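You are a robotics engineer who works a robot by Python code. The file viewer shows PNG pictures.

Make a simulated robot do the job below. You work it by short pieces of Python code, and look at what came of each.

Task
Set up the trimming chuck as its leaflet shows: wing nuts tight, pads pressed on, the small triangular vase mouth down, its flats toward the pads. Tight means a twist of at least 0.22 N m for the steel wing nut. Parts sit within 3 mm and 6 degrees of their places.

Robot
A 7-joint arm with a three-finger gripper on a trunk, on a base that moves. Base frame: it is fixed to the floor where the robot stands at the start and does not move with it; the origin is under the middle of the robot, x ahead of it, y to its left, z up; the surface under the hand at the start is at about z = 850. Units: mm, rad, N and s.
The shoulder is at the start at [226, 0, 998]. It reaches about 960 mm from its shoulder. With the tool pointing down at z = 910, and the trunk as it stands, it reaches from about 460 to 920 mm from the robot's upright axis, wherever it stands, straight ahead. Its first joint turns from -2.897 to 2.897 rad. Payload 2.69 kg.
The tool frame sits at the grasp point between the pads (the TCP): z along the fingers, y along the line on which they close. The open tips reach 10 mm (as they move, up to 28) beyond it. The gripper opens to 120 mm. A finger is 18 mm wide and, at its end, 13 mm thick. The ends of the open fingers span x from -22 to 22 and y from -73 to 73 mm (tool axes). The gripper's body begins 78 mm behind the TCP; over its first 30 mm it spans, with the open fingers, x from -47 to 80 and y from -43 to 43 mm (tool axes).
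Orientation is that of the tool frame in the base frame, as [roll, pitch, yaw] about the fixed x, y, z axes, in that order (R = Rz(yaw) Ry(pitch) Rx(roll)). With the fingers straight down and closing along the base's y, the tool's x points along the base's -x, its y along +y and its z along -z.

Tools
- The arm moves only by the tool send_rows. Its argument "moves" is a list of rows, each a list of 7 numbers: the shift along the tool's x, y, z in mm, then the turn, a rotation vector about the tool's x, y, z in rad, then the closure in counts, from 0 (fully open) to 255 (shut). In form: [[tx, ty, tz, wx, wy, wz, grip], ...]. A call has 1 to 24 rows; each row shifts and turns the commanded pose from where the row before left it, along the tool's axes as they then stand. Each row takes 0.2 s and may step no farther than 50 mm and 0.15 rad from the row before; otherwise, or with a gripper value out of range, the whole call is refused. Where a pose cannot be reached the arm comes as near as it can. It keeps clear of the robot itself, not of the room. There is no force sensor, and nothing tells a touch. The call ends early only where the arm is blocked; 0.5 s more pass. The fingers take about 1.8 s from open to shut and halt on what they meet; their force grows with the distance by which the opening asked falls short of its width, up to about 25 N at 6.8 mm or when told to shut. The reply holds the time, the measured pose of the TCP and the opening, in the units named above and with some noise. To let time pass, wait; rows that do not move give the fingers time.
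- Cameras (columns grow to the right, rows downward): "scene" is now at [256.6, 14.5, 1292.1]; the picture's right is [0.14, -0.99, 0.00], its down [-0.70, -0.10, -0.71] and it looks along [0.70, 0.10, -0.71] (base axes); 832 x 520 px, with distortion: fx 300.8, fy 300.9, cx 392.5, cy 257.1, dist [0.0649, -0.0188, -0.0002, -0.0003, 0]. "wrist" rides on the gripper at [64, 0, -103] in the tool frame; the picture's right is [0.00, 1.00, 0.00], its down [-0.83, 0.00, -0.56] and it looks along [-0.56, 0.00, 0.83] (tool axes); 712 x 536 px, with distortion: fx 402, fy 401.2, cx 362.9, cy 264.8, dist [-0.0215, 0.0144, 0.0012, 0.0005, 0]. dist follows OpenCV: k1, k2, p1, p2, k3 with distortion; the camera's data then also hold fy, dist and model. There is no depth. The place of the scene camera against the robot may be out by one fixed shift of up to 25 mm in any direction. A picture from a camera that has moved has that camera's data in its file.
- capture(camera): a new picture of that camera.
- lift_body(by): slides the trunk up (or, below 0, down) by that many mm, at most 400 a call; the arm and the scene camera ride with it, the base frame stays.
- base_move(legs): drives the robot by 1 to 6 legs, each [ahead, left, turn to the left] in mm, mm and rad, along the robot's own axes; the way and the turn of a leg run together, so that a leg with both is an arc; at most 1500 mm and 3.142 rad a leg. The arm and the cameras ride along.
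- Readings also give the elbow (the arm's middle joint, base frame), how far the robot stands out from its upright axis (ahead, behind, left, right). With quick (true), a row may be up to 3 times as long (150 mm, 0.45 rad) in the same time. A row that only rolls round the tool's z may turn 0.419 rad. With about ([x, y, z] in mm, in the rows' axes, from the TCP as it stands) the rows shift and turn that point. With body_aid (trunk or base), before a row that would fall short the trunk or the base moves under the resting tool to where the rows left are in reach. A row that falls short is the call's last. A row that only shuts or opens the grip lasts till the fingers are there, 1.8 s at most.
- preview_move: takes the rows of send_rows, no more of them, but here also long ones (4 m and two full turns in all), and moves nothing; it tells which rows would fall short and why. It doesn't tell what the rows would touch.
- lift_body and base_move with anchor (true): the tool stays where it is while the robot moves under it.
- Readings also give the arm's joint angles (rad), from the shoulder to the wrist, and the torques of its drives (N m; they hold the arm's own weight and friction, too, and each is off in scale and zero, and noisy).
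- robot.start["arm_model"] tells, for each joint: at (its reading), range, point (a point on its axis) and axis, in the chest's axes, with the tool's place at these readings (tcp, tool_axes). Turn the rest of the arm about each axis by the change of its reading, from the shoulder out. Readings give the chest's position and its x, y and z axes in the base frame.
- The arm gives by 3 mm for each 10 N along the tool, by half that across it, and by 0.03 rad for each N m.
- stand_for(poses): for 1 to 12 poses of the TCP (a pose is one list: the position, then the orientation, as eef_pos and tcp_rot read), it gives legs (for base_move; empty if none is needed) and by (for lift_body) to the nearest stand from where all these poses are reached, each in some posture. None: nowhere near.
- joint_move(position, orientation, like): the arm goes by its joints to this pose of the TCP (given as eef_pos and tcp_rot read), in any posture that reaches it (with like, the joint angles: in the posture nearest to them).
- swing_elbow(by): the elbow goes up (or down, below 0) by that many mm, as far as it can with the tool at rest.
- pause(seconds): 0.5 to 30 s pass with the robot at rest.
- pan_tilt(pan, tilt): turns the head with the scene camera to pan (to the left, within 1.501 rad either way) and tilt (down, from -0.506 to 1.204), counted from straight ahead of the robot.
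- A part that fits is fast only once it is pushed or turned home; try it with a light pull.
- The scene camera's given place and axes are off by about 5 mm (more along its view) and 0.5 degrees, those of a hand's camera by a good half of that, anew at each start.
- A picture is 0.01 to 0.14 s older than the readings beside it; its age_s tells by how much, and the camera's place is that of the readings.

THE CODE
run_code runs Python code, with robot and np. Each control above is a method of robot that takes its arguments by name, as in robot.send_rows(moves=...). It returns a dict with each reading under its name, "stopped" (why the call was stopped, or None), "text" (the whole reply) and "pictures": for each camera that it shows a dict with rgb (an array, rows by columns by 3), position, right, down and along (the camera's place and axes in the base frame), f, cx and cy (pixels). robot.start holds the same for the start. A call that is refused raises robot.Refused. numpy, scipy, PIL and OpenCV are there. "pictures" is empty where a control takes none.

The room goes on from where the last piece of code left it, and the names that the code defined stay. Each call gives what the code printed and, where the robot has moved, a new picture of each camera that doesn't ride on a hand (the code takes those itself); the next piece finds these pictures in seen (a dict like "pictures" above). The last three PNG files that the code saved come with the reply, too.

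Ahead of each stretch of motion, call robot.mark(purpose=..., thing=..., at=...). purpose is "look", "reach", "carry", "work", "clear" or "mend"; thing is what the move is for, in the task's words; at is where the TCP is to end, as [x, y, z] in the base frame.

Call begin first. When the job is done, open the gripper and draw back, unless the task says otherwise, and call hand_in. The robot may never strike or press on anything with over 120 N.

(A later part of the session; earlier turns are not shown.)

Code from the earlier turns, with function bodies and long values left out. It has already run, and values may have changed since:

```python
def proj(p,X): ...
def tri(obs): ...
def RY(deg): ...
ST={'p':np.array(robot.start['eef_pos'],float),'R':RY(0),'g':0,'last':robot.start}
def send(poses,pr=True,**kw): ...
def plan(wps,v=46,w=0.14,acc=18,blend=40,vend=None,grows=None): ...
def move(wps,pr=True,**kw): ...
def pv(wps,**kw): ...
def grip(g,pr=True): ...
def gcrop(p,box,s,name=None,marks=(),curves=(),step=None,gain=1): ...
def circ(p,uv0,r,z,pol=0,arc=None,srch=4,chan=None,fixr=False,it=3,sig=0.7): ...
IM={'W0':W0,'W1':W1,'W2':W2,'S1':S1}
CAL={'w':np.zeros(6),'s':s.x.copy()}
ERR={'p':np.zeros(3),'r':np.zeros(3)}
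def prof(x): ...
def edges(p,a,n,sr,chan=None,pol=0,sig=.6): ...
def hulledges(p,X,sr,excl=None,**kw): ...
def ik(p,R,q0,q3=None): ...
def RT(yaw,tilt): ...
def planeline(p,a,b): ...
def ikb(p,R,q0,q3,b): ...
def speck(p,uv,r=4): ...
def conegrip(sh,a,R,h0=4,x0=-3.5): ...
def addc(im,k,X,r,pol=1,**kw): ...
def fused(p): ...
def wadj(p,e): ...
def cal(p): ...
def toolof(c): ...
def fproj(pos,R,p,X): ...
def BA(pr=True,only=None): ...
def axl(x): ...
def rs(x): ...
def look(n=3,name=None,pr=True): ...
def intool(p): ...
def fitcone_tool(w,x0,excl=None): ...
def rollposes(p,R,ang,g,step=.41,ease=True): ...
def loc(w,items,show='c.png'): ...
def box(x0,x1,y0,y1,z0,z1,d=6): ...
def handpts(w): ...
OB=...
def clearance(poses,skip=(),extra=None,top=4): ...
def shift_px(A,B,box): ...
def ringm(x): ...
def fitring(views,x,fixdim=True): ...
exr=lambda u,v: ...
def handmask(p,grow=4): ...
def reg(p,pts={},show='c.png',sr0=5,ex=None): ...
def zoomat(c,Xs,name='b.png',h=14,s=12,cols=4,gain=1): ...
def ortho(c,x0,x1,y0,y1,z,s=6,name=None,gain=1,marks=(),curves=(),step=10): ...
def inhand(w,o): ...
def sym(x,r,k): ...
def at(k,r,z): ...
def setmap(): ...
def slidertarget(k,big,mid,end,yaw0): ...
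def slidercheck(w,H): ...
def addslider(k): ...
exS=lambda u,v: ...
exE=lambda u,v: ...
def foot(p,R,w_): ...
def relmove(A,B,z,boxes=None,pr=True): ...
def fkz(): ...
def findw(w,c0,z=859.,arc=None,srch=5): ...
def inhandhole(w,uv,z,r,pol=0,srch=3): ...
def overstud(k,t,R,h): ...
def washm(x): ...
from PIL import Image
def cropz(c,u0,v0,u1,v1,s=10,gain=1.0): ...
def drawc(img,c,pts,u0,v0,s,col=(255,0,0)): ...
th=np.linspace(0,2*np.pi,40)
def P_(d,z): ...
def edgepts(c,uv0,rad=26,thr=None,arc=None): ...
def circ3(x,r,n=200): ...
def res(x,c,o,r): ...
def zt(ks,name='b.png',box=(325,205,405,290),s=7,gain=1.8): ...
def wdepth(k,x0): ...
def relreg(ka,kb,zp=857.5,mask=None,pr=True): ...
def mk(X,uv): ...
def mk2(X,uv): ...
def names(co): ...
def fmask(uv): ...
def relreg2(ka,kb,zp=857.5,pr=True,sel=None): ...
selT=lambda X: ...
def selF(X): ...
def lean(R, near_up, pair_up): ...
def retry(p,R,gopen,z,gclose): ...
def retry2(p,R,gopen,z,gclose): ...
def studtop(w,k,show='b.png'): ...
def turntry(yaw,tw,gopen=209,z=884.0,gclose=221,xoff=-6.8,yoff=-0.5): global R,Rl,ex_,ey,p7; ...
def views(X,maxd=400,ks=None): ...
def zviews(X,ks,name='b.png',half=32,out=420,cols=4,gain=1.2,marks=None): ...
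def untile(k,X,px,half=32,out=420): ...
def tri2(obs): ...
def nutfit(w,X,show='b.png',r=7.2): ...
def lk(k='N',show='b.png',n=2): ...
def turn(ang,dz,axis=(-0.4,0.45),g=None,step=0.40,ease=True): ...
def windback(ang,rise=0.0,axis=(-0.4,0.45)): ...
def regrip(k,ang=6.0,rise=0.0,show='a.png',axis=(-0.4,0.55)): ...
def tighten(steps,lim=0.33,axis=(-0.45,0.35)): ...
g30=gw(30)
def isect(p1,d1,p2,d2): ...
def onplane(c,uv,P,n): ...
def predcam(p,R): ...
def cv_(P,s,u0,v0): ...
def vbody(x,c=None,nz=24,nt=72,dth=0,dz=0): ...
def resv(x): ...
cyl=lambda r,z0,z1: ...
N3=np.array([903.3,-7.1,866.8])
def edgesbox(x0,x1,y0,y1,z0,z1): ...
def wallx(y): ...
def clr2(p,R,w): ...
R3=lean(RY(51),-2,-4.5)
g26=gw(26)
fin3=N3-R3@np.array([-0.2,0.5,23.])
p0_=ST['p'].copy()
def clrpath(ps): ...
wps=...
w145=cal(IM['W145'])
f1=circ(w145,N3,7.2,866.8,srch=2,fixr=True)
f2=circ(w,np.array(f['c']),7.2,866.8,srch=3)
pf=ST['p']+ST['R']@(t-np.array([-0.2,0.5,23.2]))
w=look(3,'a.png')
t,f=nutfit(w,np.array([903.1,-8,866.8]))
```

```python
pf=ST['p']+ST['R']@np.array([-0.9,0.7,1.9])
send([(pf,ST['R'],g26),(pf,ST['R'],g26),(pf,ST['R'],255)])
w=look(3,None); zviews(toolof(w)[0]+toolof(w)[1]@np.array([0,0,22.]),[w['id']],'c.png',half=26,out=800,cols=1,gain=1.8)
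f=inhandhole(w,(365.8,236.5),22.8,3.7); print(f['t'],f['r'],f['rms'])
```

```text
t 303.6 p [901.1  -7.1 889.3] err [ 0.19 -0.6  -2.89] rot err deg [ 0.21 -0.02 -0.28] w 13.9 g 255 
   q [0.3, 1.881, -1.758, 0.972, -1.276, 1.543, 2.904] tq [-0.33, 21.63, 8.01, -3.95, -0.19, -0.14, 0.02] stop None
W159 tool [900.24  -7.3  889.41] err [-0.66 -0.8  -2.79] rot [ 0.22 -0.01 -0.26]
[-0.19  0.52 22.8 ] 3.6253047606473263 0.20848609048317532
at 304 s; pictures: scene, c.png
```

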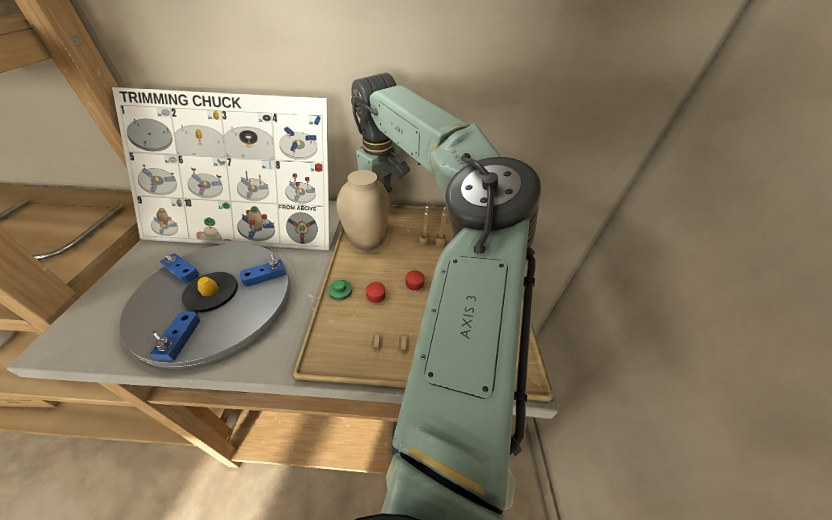

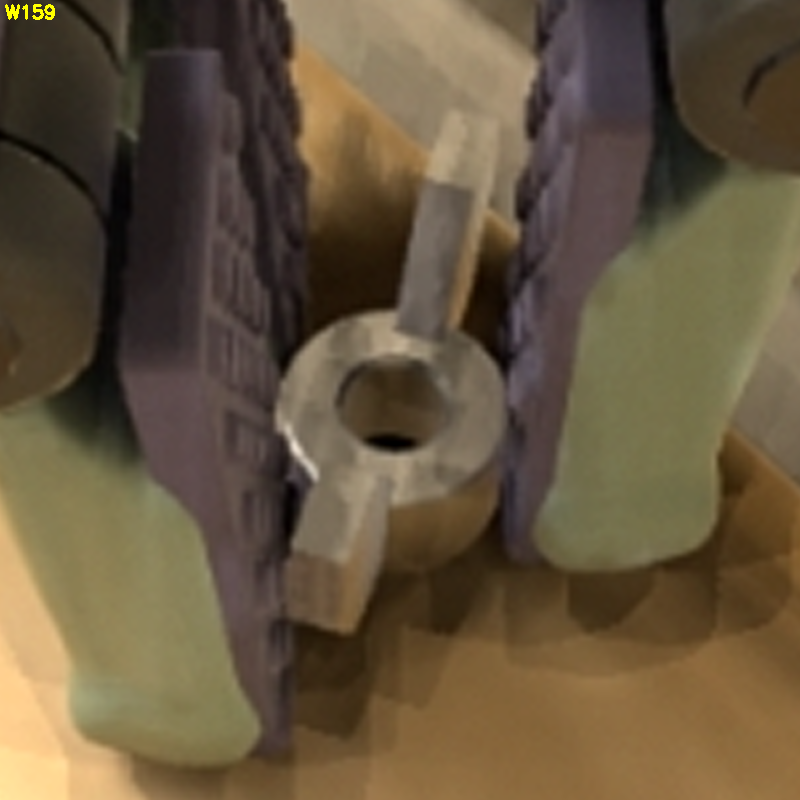

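```python
p0_=ST['p'].copy(); tn=np.array([-0.2,0.5,32.2]); RL=lean(RY(-80),-1,0)
hv=overstud('L',tn,RL,16)-[.6,-.5,-1.0]
wC=[(p0_+[-1,-3,40],R3,255),((880,-62,1020),lean(RY(-300),-2,-3),255),((750,-90,1055),RY(-250),255),((655,40,1035),RY(-190),255),((632,320,1005),RY(-95),255),(hv+[0,0,20],RL,255),(hv,RL,255)]
ps=plan(wC,w=0.147); print(len(ps),[(clr2(p,R,14)[0],clr2(p,R,14)[2]) for p,R,g in ps[:20]]); clearance(ps,skip=('vase','vasetop','tray'),top=6); pv(wC,w=0.147)
```

```text
32 [(15.8, 11.6), (20.1, 14.9), (33.7, 23.7), (42.6, 35.2), (36.0, 53.4), (29.2, 75.3), (31.7, 98.1), (39.4, 121.9), (49.8, 140.5), (54.7, 157.5), (48.0, 167.7), (41.5, 169.3), (39.7, 172.1), (41.4, 176.4), (49.6, 182.3), (58.5, 189.9), (67.9, 198.5), (75.2, 203.3), (84.2, 205.2), (98.2, 204.4)]
clear: [('studL', 23.1), ('wall', 24.9), ('slL4', 34.3), ('slL3', 34.5), ('slL2', 34.7), ('slL1', 35.5)]
32 rows; every row is in reach
at 304 s; pictures: scene
```

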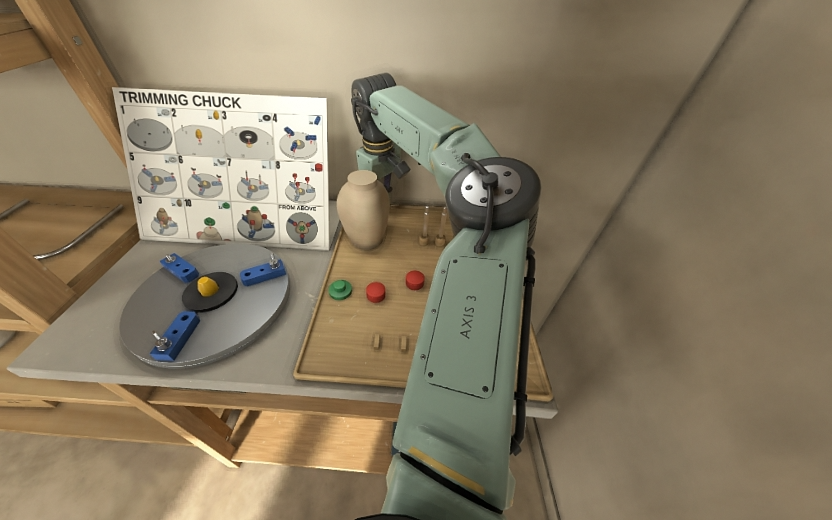

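```python
robot.mark(purpose='carry',thing='wing nut 3',at=[636.7,359.1,926.5])
move(wC,w=0.147,acc=16); w=lk('L','a.png',3)
f=inhandhole(w,(365.8,235.5),22.8,3.7); print('hole',f['t'],f['r'],f['rms'])
f2=inhandhole(w,(365.8,235.5),22.8,7.3); print('hub',f2['t'],f2['r'],f2['rms']); print(ST['last']['elbow'])
```

```text
t 311.1 p [638.1 360.6 948.3] err [ 2.61  0.3  -1.04] rot err deg [ 0.15 -0.07  0.04] w 13.9 g 255 
   q [-0.337, 1.822, -1.435, 1.056, -1.421, 1.826, -0.321] tq [0.1, 21.2, 8.52, -2.08, -0.03, 0.0, 0.05] stop None
reg W160 adj [-0.45 -0.72 -0.08] [ 0.01  0.14 -0.01] n 108 med px 0.32 pts [] 
  tool [637.22 359.38 947.97] err [ 1.72 -0.92 -1.37] [0.17 0.1  0.08]
stud in tool [ 0.53 -0.47 47.82] q7 -0.321 tq7 0.05
hole [-0.01  0.29 22.8 ] 3.7112854188165714 0.09775330529721216
hub [-0.03  0.52 22.8 ] 7.260263710813607 0.30093902877107065
[552.9, 23.7, 1092.3]
at 311 s; pictures: scene, a.png
```

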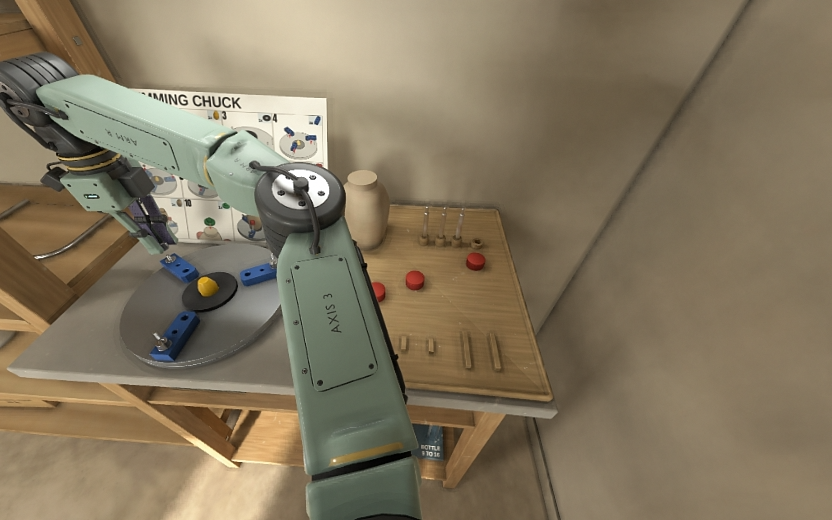

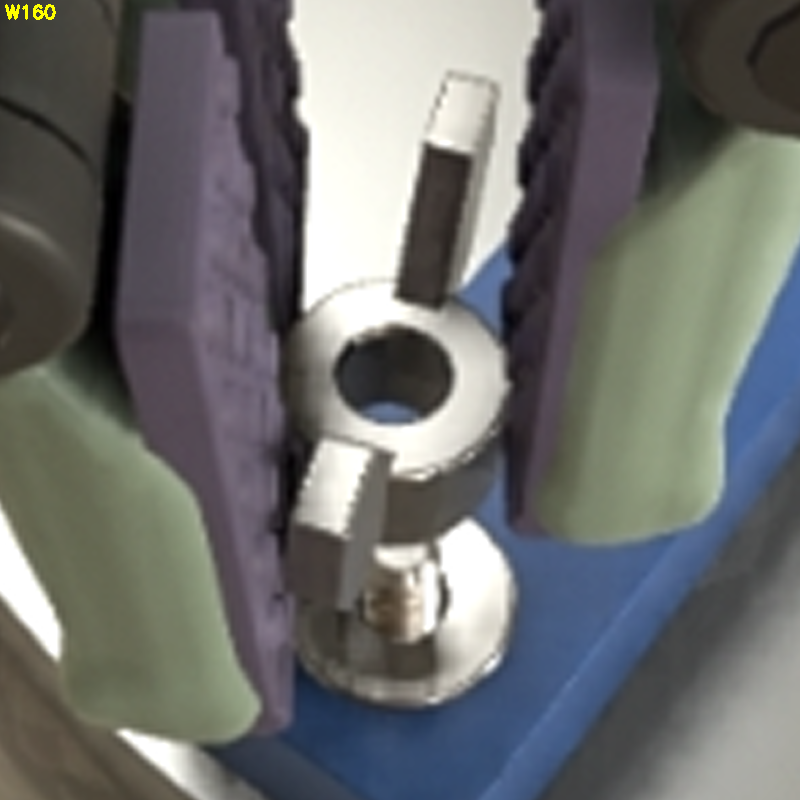

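```python
X=np.array(CAL['X']['studL']); X[2]=890
fw=circ(w,X,8.8,890,arc=[(-80+180-50,-80+180+100)],srch=4); tp,tR=toolof(w); print('washer',fw['c'],fw['r'],fw['rms'],(fw['c']-tp)@tR, 'map',CAL['X']['studL'])
u,v=proj(w,X).ravel().astype(int); im=cropz(w,u-35,v-35,u+35,v+70,10,1.0); drawc(im,w,fw['c']+fw['r']*np.c_[np.cos(th),np.sin(th),0*th],u-35,v-35,10); drawc(im,w,X+3*np.c_[np.cos(th),np.sin(th),0*th],u-35,v-35,10,(0,255,0)); drawc(im,w,CAL['X']['studL']+2*np.c_[np.cos(th),np.sin(th),0*th],u-35,v-35,10,(0,0,255)); Image.fromarray(im[::-1,::-1]).save('b.png')
```

```text
washer [636.82 359.11 890.  ] 7.889837431699924 0.1986596650382301 [ 0.63 -0.37 57.97] map [636.72 359.14 900.15]
at 311 s; pictures: b.png
```

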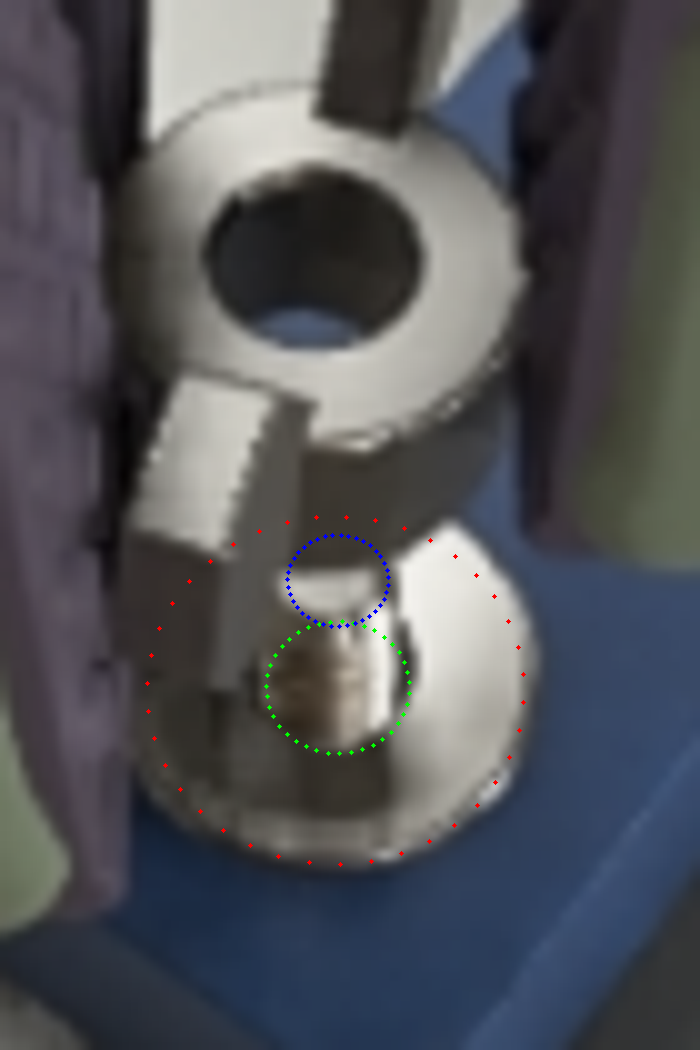

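```python
RL2=lean(RY(-80),-2.5,0)
p=CAL['X']['studL']-RL2@np.array([0.3,0.45,29.])-ERR['p']; print(p,ST['p'])
move([(p+[0,0,8],RL2,255),(p,RL2,255)],v=7,acc=6,vend=3,blend=2)
w=lk('L','a.png',2)
```

```text
[634.38 360.93 930.51] [635.49 360.3  949.34]
t 312.4 p [635.9 360.8 928.9] err [ 1.52 -0.13 -1.61] rot err deg [0.27 0.01 0.1 ] w 13.9 g 255 
   q [-0.34, 1.801, -1.456, 1.072, -1.433, 1.815, -0.307] tq [-0.23, 20.5, 8.7, -1.75, 0.14, -0.05, -0.01] stop None
reg W161 adj [ 0.12 -0.56 -0.35] [0.02 0.04 0.01] n 95 med px 0.26 pts [] 
  tool [635.22 359.66 928.88] err [ 0.83 -1.27 -1.63] [0.28 0.03 0.06]
stud in tool [ 0.34  1.38 28.74] q7 -0.307 tq7 -0.01
at 312 s; pictures: scene, a.png
```

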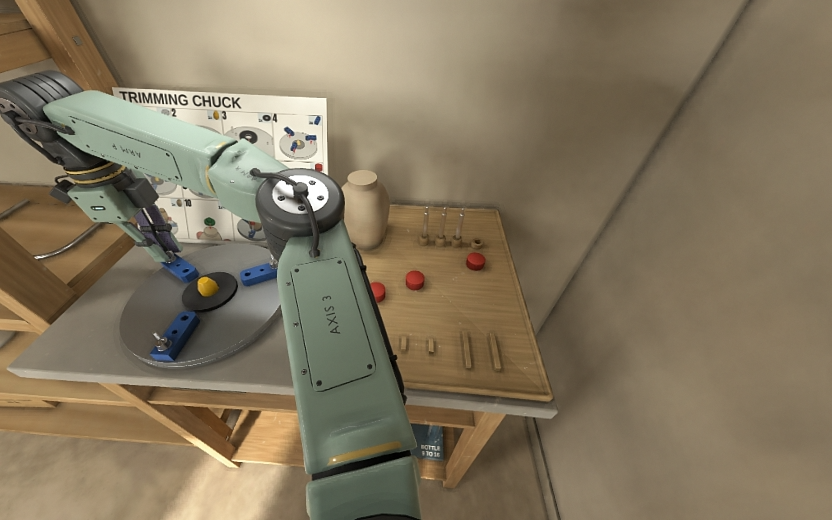

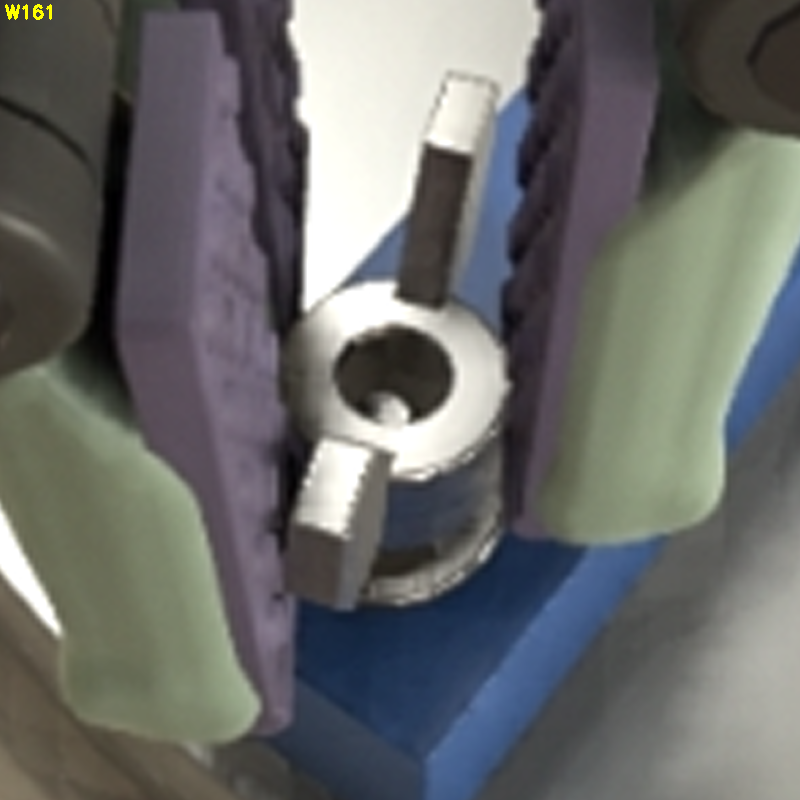

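```python
robot.mark(purpose='work',thing='wing nut 3',at=[636.5,359.3,921.5])
p=ST['p']+ST['R']@np.array([0,0.8,0]); p2=p.copy(); p2[2]=926.9; p[2]-=1.2
send([(p,ST['R'],255),(p2,ST['R'],255)])
w=lk('L',None,2)
```

```text
t 313.0 p [637.6 360.2 927.2] err [ 2.43 -0.87  0.3 ] rot err deg [0.25 0.14 0.09] w 13.9 g 255 
   q [-0.34, 1.796, -1.457, 1.068, -1.435, 1.813, -0.311] tq [-0.45, 19.05, 7.94, -1.03, 0.01, 0.0, 0.1] stop None
reg W162 adj [-0.46  0.12 -0.62] [ 0.03  0.12 -0.02] n 89 med px 0.3 pts [] 
  tool [636.53 359.72 926.75] err [ 1.36 -1.36 -0.15] [0.33 0.24 0.04]
stud in tool [ 0.39  0.17 26.6 ] q7 -0.311 tq7 0.1
at 313 s; pictures: scene
```

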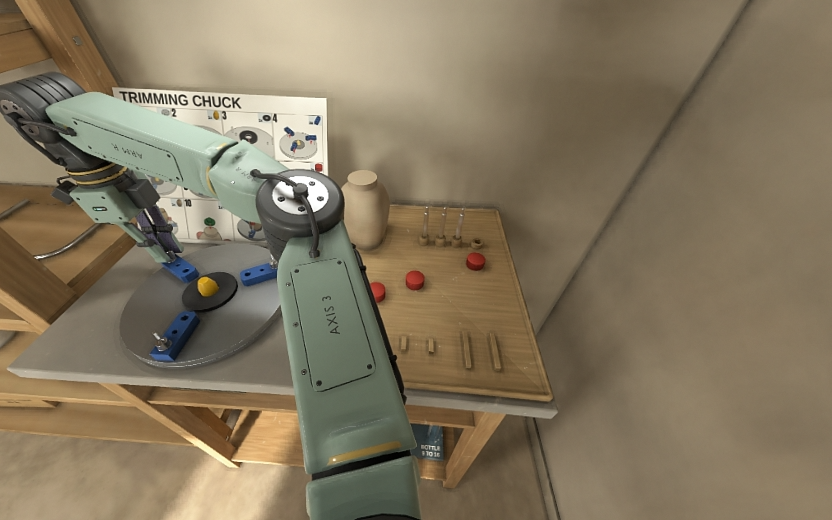

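```python
piv=np.array([0.15,0.45,25.5]); C=ST['p']+ST['R']@piv; poses=[]
for i in range(1,4):
    R=lean(RY(-80-8.2*i),-2.5*(1-i/3),0); poses.append((C-R@piv-[0,0,0.02*i],R,255))
sp,sR=ST['p'].copy(),ST['R'].copy()
ST['p'],ST['R']=poses[-1][0],poses[-1][1]
a=2.92-(-0.311+np.radians(24.6))
rest=turn(a,0.35,(0.0,0.5),step=0.418); ST['p'],ST['R']=sp,sR
send(poses+rest); TURNS=a+0.43
w=lk('L','a.png',2)
```

```text
t 315.6 p [639.1 360.  926.6] err [ 2.81 -0.09  0.09] rot err deg [ 0.11  0.04 -0.25] w 13.9 g 255 
   q [-0.304, 1.868, -1.566, 1.103, -1.306, 1.707, 2.916] tq [-0.13, 18.99, 7.33, -2.27, 0.36, 0.13, 0.04] stop None
reg W163 adj [-0.58 -0.18 -0.11] [-0.    0.02 -0.01] n 49 med px 0.18 pts [] 
  tool [637.43 359.03 926.15] err [ 1.14 -1.05 -0.36] [ 0.11  0.12 -0.3 ]
stud in tool [-0.11  0.65 26.  ] q7 2.916 tq7 0.04
at 316 s; pictures: scene, a.png
```

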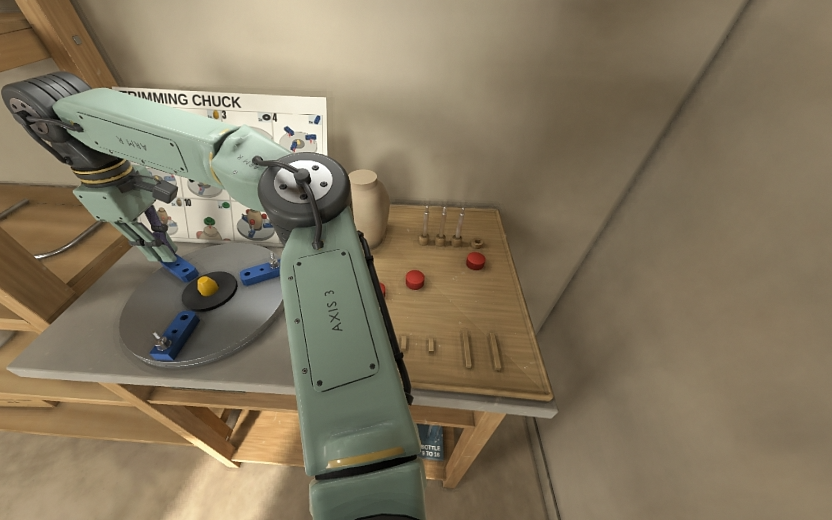

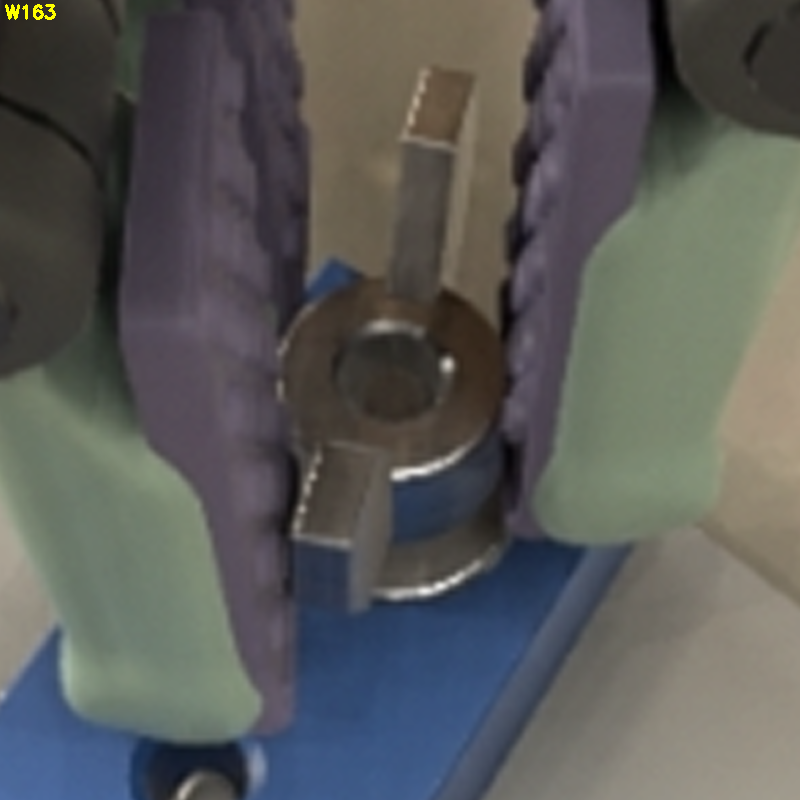

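```python
ok=regrip('L',5.88,rise=0.0,axis=(-0.1,0.5))
print(ok,ST['p'])
if ok:
    send(turn(5.9,0.95,(-0.1,0.5),step=0.418)); TURNS+=5.9
    w=lk('L','b.png',2)
```

```text
reg W164 adj [-0.12 -0.35 -0.47] [-0.  0.  0.] n 56 med px 0.21 pts [] 
  tool [636.94 359.35 925.18] err [ 0.72 -0.54 -1.33] [0.08 0.19 0.11]
stud in tool [ 0.28  0.06 25.03] q7 -2.95 tq7 0.02
w 13.9 q7 -2.95
True [636.23 359.89 926.51]
t 325.1 p [638.9 359.5 923.5] err [ 2.61 -0.58 -2.06] rot err deg [ 0.29 -0.02 -0.19] w 13.9 g 255 
   q [-0.309, 1.965, -1.728, 1.112, -1.15, 1.606, 2.908] tq [-0.58, 19.17, 7.51, -3.66, 0.31, -0.16, 0.04] stop None
reg W165 adj [ 0.01 -1.02 -0.23] [-0.01 -0.    0.01] n 48 med px 0.19 pts [] 
  tool [637.87 359.32 923.96] err [ 1.58 -0.75 -1.6 ] [ 0.32  0.   -0.25]
stud in tool [ 0.25  1.17 23.8 ] q7 2.908 tq7 0.04
at 325 s; pictures: scene, a.png, b.png
```

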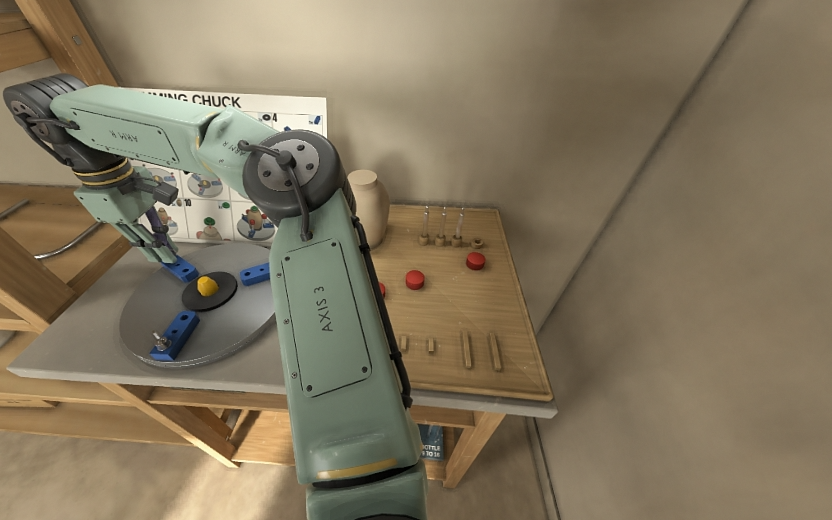

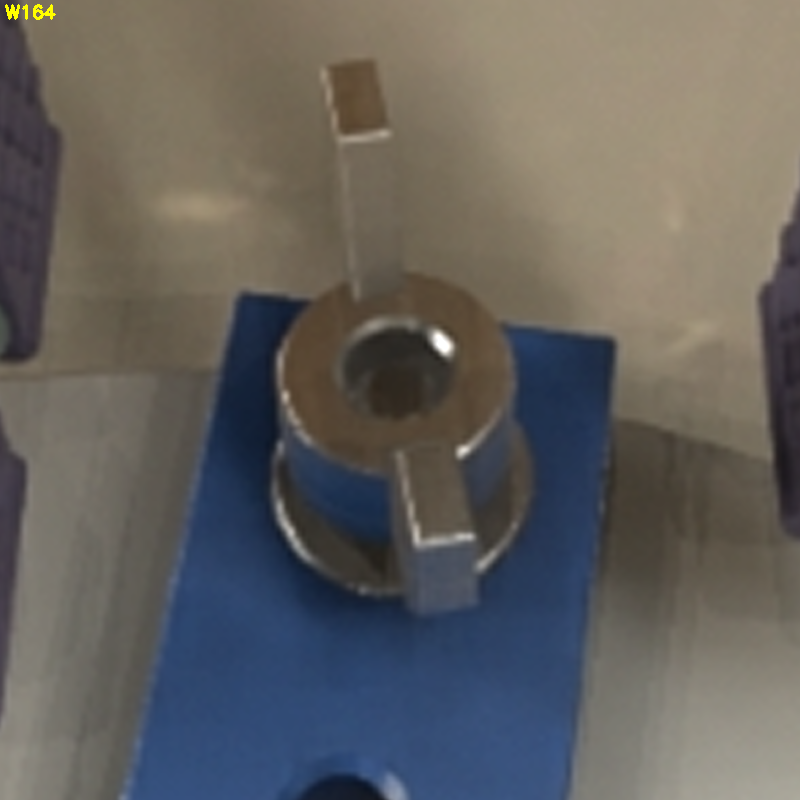

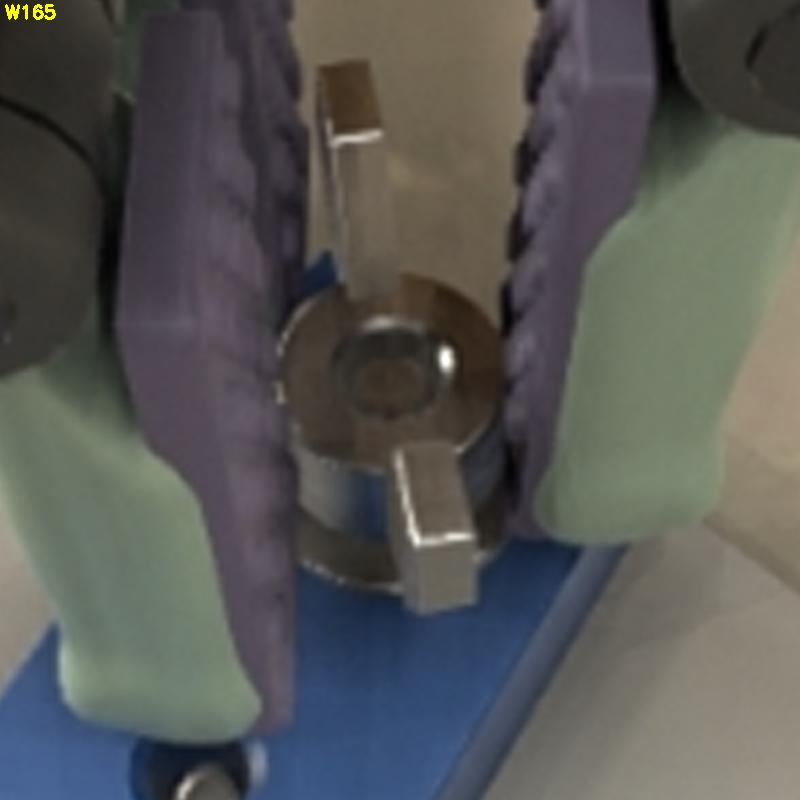

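```python
for i in range(2):
    ok=regrip('L',5.9,rise=0.0,axis=(-0.1,0.5),show=None)
    print(ok,ST['p'])
    if not ok: break
    send(turn(5.9,0.95,(-0.1,0.5),step=0.418)); TURNS+=6.2
    if abs(ST['last']['joint torques'][6])>0.3: break
w=lk('L','b.png',2); print(TURNS,ST['last']['elbow'])
```

```text
reg W166 adj [-0.09 -0.05 -0.37] [ 0.01  0.   -0.  ] n 58 med px 0.21 pts [] 
  tool [637.24 359.33 923.77] err [ 1.01 -0.56 -1.79] [0.24 0.38 0.09]
stud in tool [ 0.39  0.26 23.62] q7 -2.951 tq7 0.05
w 13.9 q7 -2.953
True [636.23 359.89 925.56]
t 334.3 p [637.3 358.5 923.8] err [ 1.01 -1.58 -0.81] rot err deg [ 0.22  0.11 -0.13] w 13.9 g 255 
   q [-0.309, 1.962, -1.731, 1.112, -1.15, 1.604, 2.904] tq [-1.59, 20.9, 8.8, -4.56, 0.17, -0.97, 0.03] stop None
reg W167 adj [-0.14 -0.46 -0.73] [-0.  0.  0.] n 54 med px 0.21 pts [] 
  tool [637.59 359.07 922.09] err [ 1.36 -0.82 -2.52] [0.28 0.27 0.13]
stud in tool [ 0.28  0.71 21.94] q7 -2.951 tq7 0.05
w 14.4 q7 -2.951
True [636.23 359.89 924.61]
t 343.8 p [638.1 359.1 921. ] err [ 1.81 -0.98 -2.66] rot err deg [ 0.24 -0.19 -0.08] w 14.4 g 255 
   q [-0.307, 1.953, -1.714, 1.115, -1.168, 1.613, 2.911] tq [-0.13, 22.85, 9.77, -5.21, -0.35, -0.47, 0.05] stop None
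reg W168 adj [-0.22 -0.19 -0.3 ] [-0.    0.   -0.01] n 49 med px 0.2 pts [] 
  tool [637.17 359.26 920.96] err [ 0.88 -0.81 -2.7 ] [ 0.23 -0.1  -0.06]
stud in tool [ 0.18  0.5  20.8 ] q7 2.911 tq7 0.05
21.531649004009395 [546.2, 11.0, 1127.3]
at 344 s; pictures: scene, b.png
```

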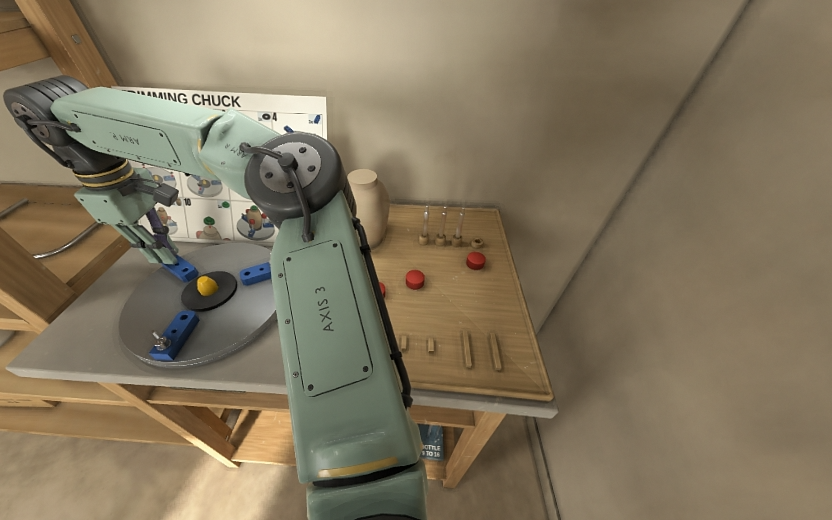

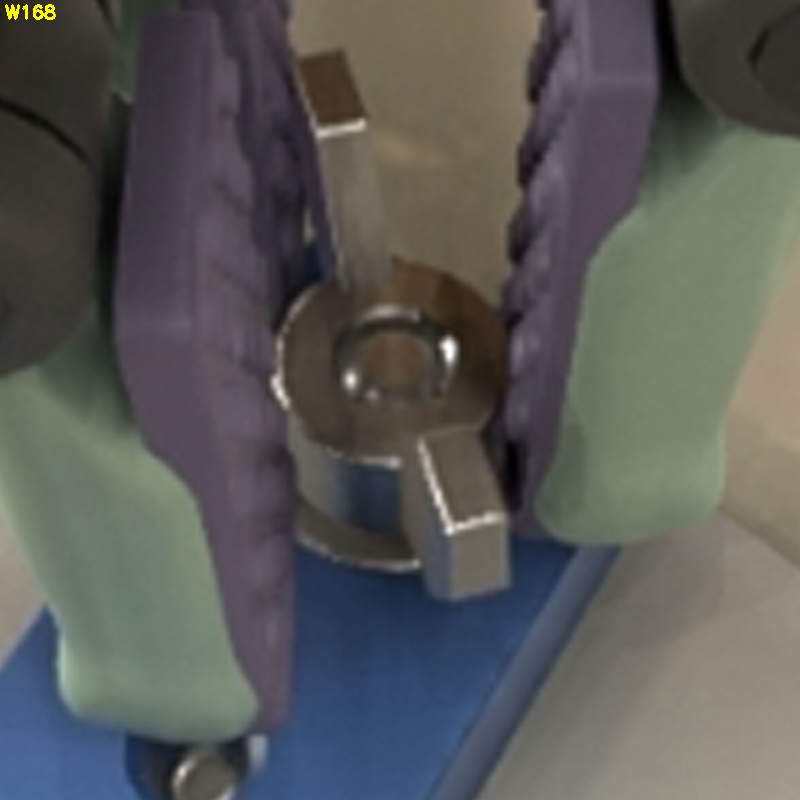

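```python
ok=regrip('L',5.9,rise=0.5,axis=(-0.1,0.5),show=None)
print(ok,ST['p'])
if ok:
    r=tighten([2.9,0.4,0.4,0.35,0.35,0.35,0.35,0.35,0.35],axis=(-0.1,0.5)); print(r)
w=lk('L','b.png',2)
```

```text
reg W169 adj [0.3  0.09 0.23] [-0.   -0.01  0.01] n 55 med px 0.21 pts [] 
  tool [637.29 359.39 920.56] err [ 1.06 -0.5  -3.59] [0.07 0.06 0.11]
stud in tool [ 0.43  0.43 20.41] q7 -2.948 tq7 0.05
w 14.1 q7 -2.95
True [636.23 359.89 924.16]
turn 2.90 q7 -0.052 tq7 0.09 w 14.1 z 920.7 [-1.21, 24.45, 10.99, -2.45, -0.22, -1.11, 0.09]
turn 0.40 q7 0.340 tq7 0.17 w 14.1 z 920.7 [-1.24, 22.47, 10.04, -2.79, -0.32, -1.02, 0.17]
turn 0.40 q7 0.728 tq7 0.43 w 14.4 z 920.8 [-0.45, 22.78, 10.14, -3.21, -0.18, -0.98, 0.43]
True
reg W170 adj [-0.36 -0.32 -0.84] [ 0.06  0.03 -0.01] n 114 med px 0.25 pts [] 
  tool [637.09 359.17 920.02] err [ 1.55 -1.43 -3.54] [0.17 0.3  0.58]
stud in tool [-0.26 -0.11 19.88] q7 0.728 tq7 0.43
at 354 s; pictures: scene, b.png
```

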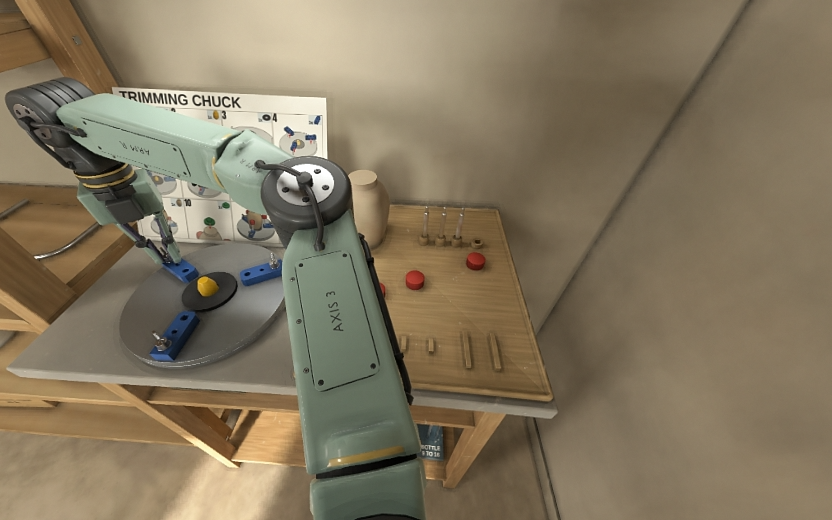

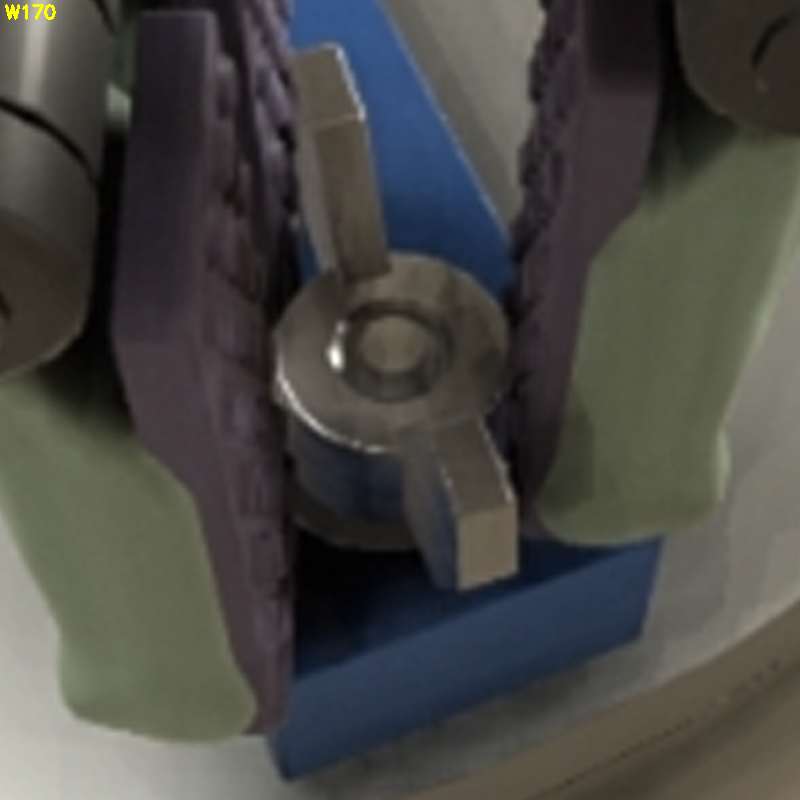

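```python
tighten([0.13],axis=(-0.1,0.5))
for k in 'NRL':
    print(k,at(k,66.7,888.4),views(at(k,66.7,888.4),190)[-14:])
```

```text
turn 0.13 q7 0.855 tq7 0.52 w 14.8 z 920.1 [-1.14, 22.98, 10.14, -3.43, 0.11, -1.03, 0.52]
N [518.12 251.48 888.4 ] [('W128', 160, [236, 220]), ('W129', 159, [498, 216]), ('W130', 148, [241, 158]), ('W131', 155, [234, 203]), ('W132', 155, [233, 203]), ('W133', 148, [238, 164]), ('W134', 154, [235, 202]), ('W135', 153, [231, 201]), ('W136', 147, [238, 166]), ('W137', 153, [233, 201]), ('W138', 144, [242, 153]), ('W139', 168, [469, 281]), ('W140', 137, [447, 106]), ('W141', 137, [447, 101])]
R [621.39 199.7  888.4 ] [('W53', 149, [451, 125]), ('W54', 137, [455, 134]), ('W55', 137, [455, 134]), ('W146', 184, [463, 250]), ('W147', 172, [470, 266]), ('W148', 171, [472, 268]), ('W149', 178, [410, 311]), ('W150', 173, [454, 290]), ('W151', 176, [416, 313]), ('W152', 172, [454, 291]), ('W153', 172, [454, 290]), ('W154', 175, [417, 315]), ('W155', 135, [296, 94]), ('W156', 166, [256, 272])]
L [614.6  315.02 888.4 ] [('W40', 137, [290, 248]), ('W106', 185, [315, 311]), ('W107', 177, [312, 330]), ('W108', 177, [311, 329]), ('W161', 179, [301, 291]), ('W162', 178, [297, 294]), ('W163', 142, [447, 99]), ('W164', 137, [389, 75]), ('W165', 139, [448, 97]), ('W166', 136, [390, 76]), ('W167', 134, [392, 77]), ('W168', 136, [448, 100]), ('W169', 133, [392, 77]), ('W170', 175, [410, 318])]
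at 355 s; pictures: scene
```

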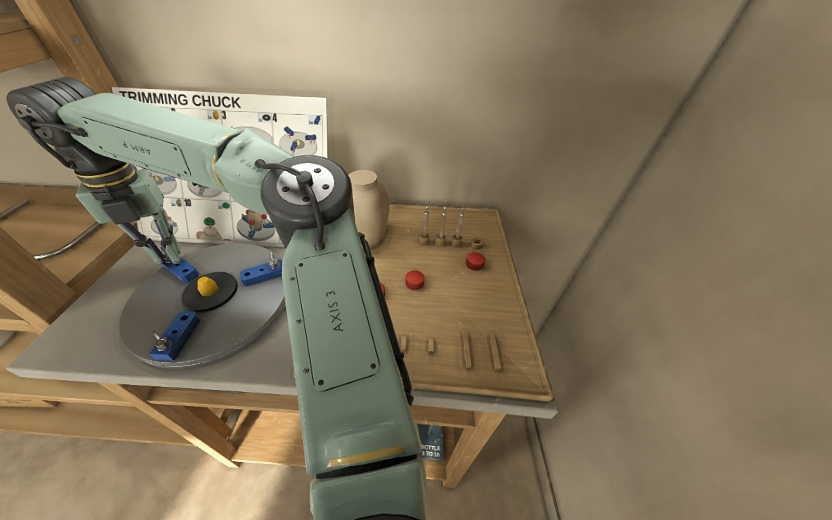

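```python
HO={}
ims=[]
for k,ks in {'N':['W140','W141','W138'],'R':['W155','W54','W53'],'L':['W164','W166','W169']}.items():
    o=[]
    for kk in ks:
        c=cal(IM[kk]); X=at(k,66.7,888.4); f=circ(c,X,6.5,888.4,srch=5); o.append(f['c']); print(k,kk,np.round(f['c'],2),'r %.2f rms %.2f'%(f['r'],f['rms']))
        u,v=proj(c,X).astype(int); im=cropz(c,u-36,v-36,u+36,v+36,6,1.6); drawc(im,c,f['c']+f['r']*np.c_[np.cos(th),np.sin(th),0*th][::2],u-36,v-36,6); ims.append(im[::-1,::-1])
    HO[k]=np.mean(o,0)
Image.fromarray(np.vstack([np.hstack(ims[i:i+3]) for i in (0,3,6)])).save('a.png')
w=cal(IM['W142']); gcrop(w,(0,60,260,480),4,'b.png',gain=1.2)
```

```text
N W140 [518.34 251.97 888.4 ] r 5.39 rms 0.38
N W141 [518.29 251.18 888.4 ] r 6.13 rms 0.09
N W138 [517.86 251.07 888.4 ] r 5.09 rms 0.16
R W155 [621.38 200.07 888.4 ] r 5.58 rms 0.34
R W54 [622.05 200.44 888.4 ] r 6.13 rms 0.08
R W53 [621.61 199.26 888.4 ] r 6.10 rms 0.08
L W164 [613.96 314.4  888.4 ] r 5.58 rms 0.29
L W166 [613.92 314.43 888.4 ] r 5.60 rms 0.37
L W169 [614.18 314.54 888.4 ] r 5.61 rms 0.33
at 355 s; pictures: a.png, b.png
```

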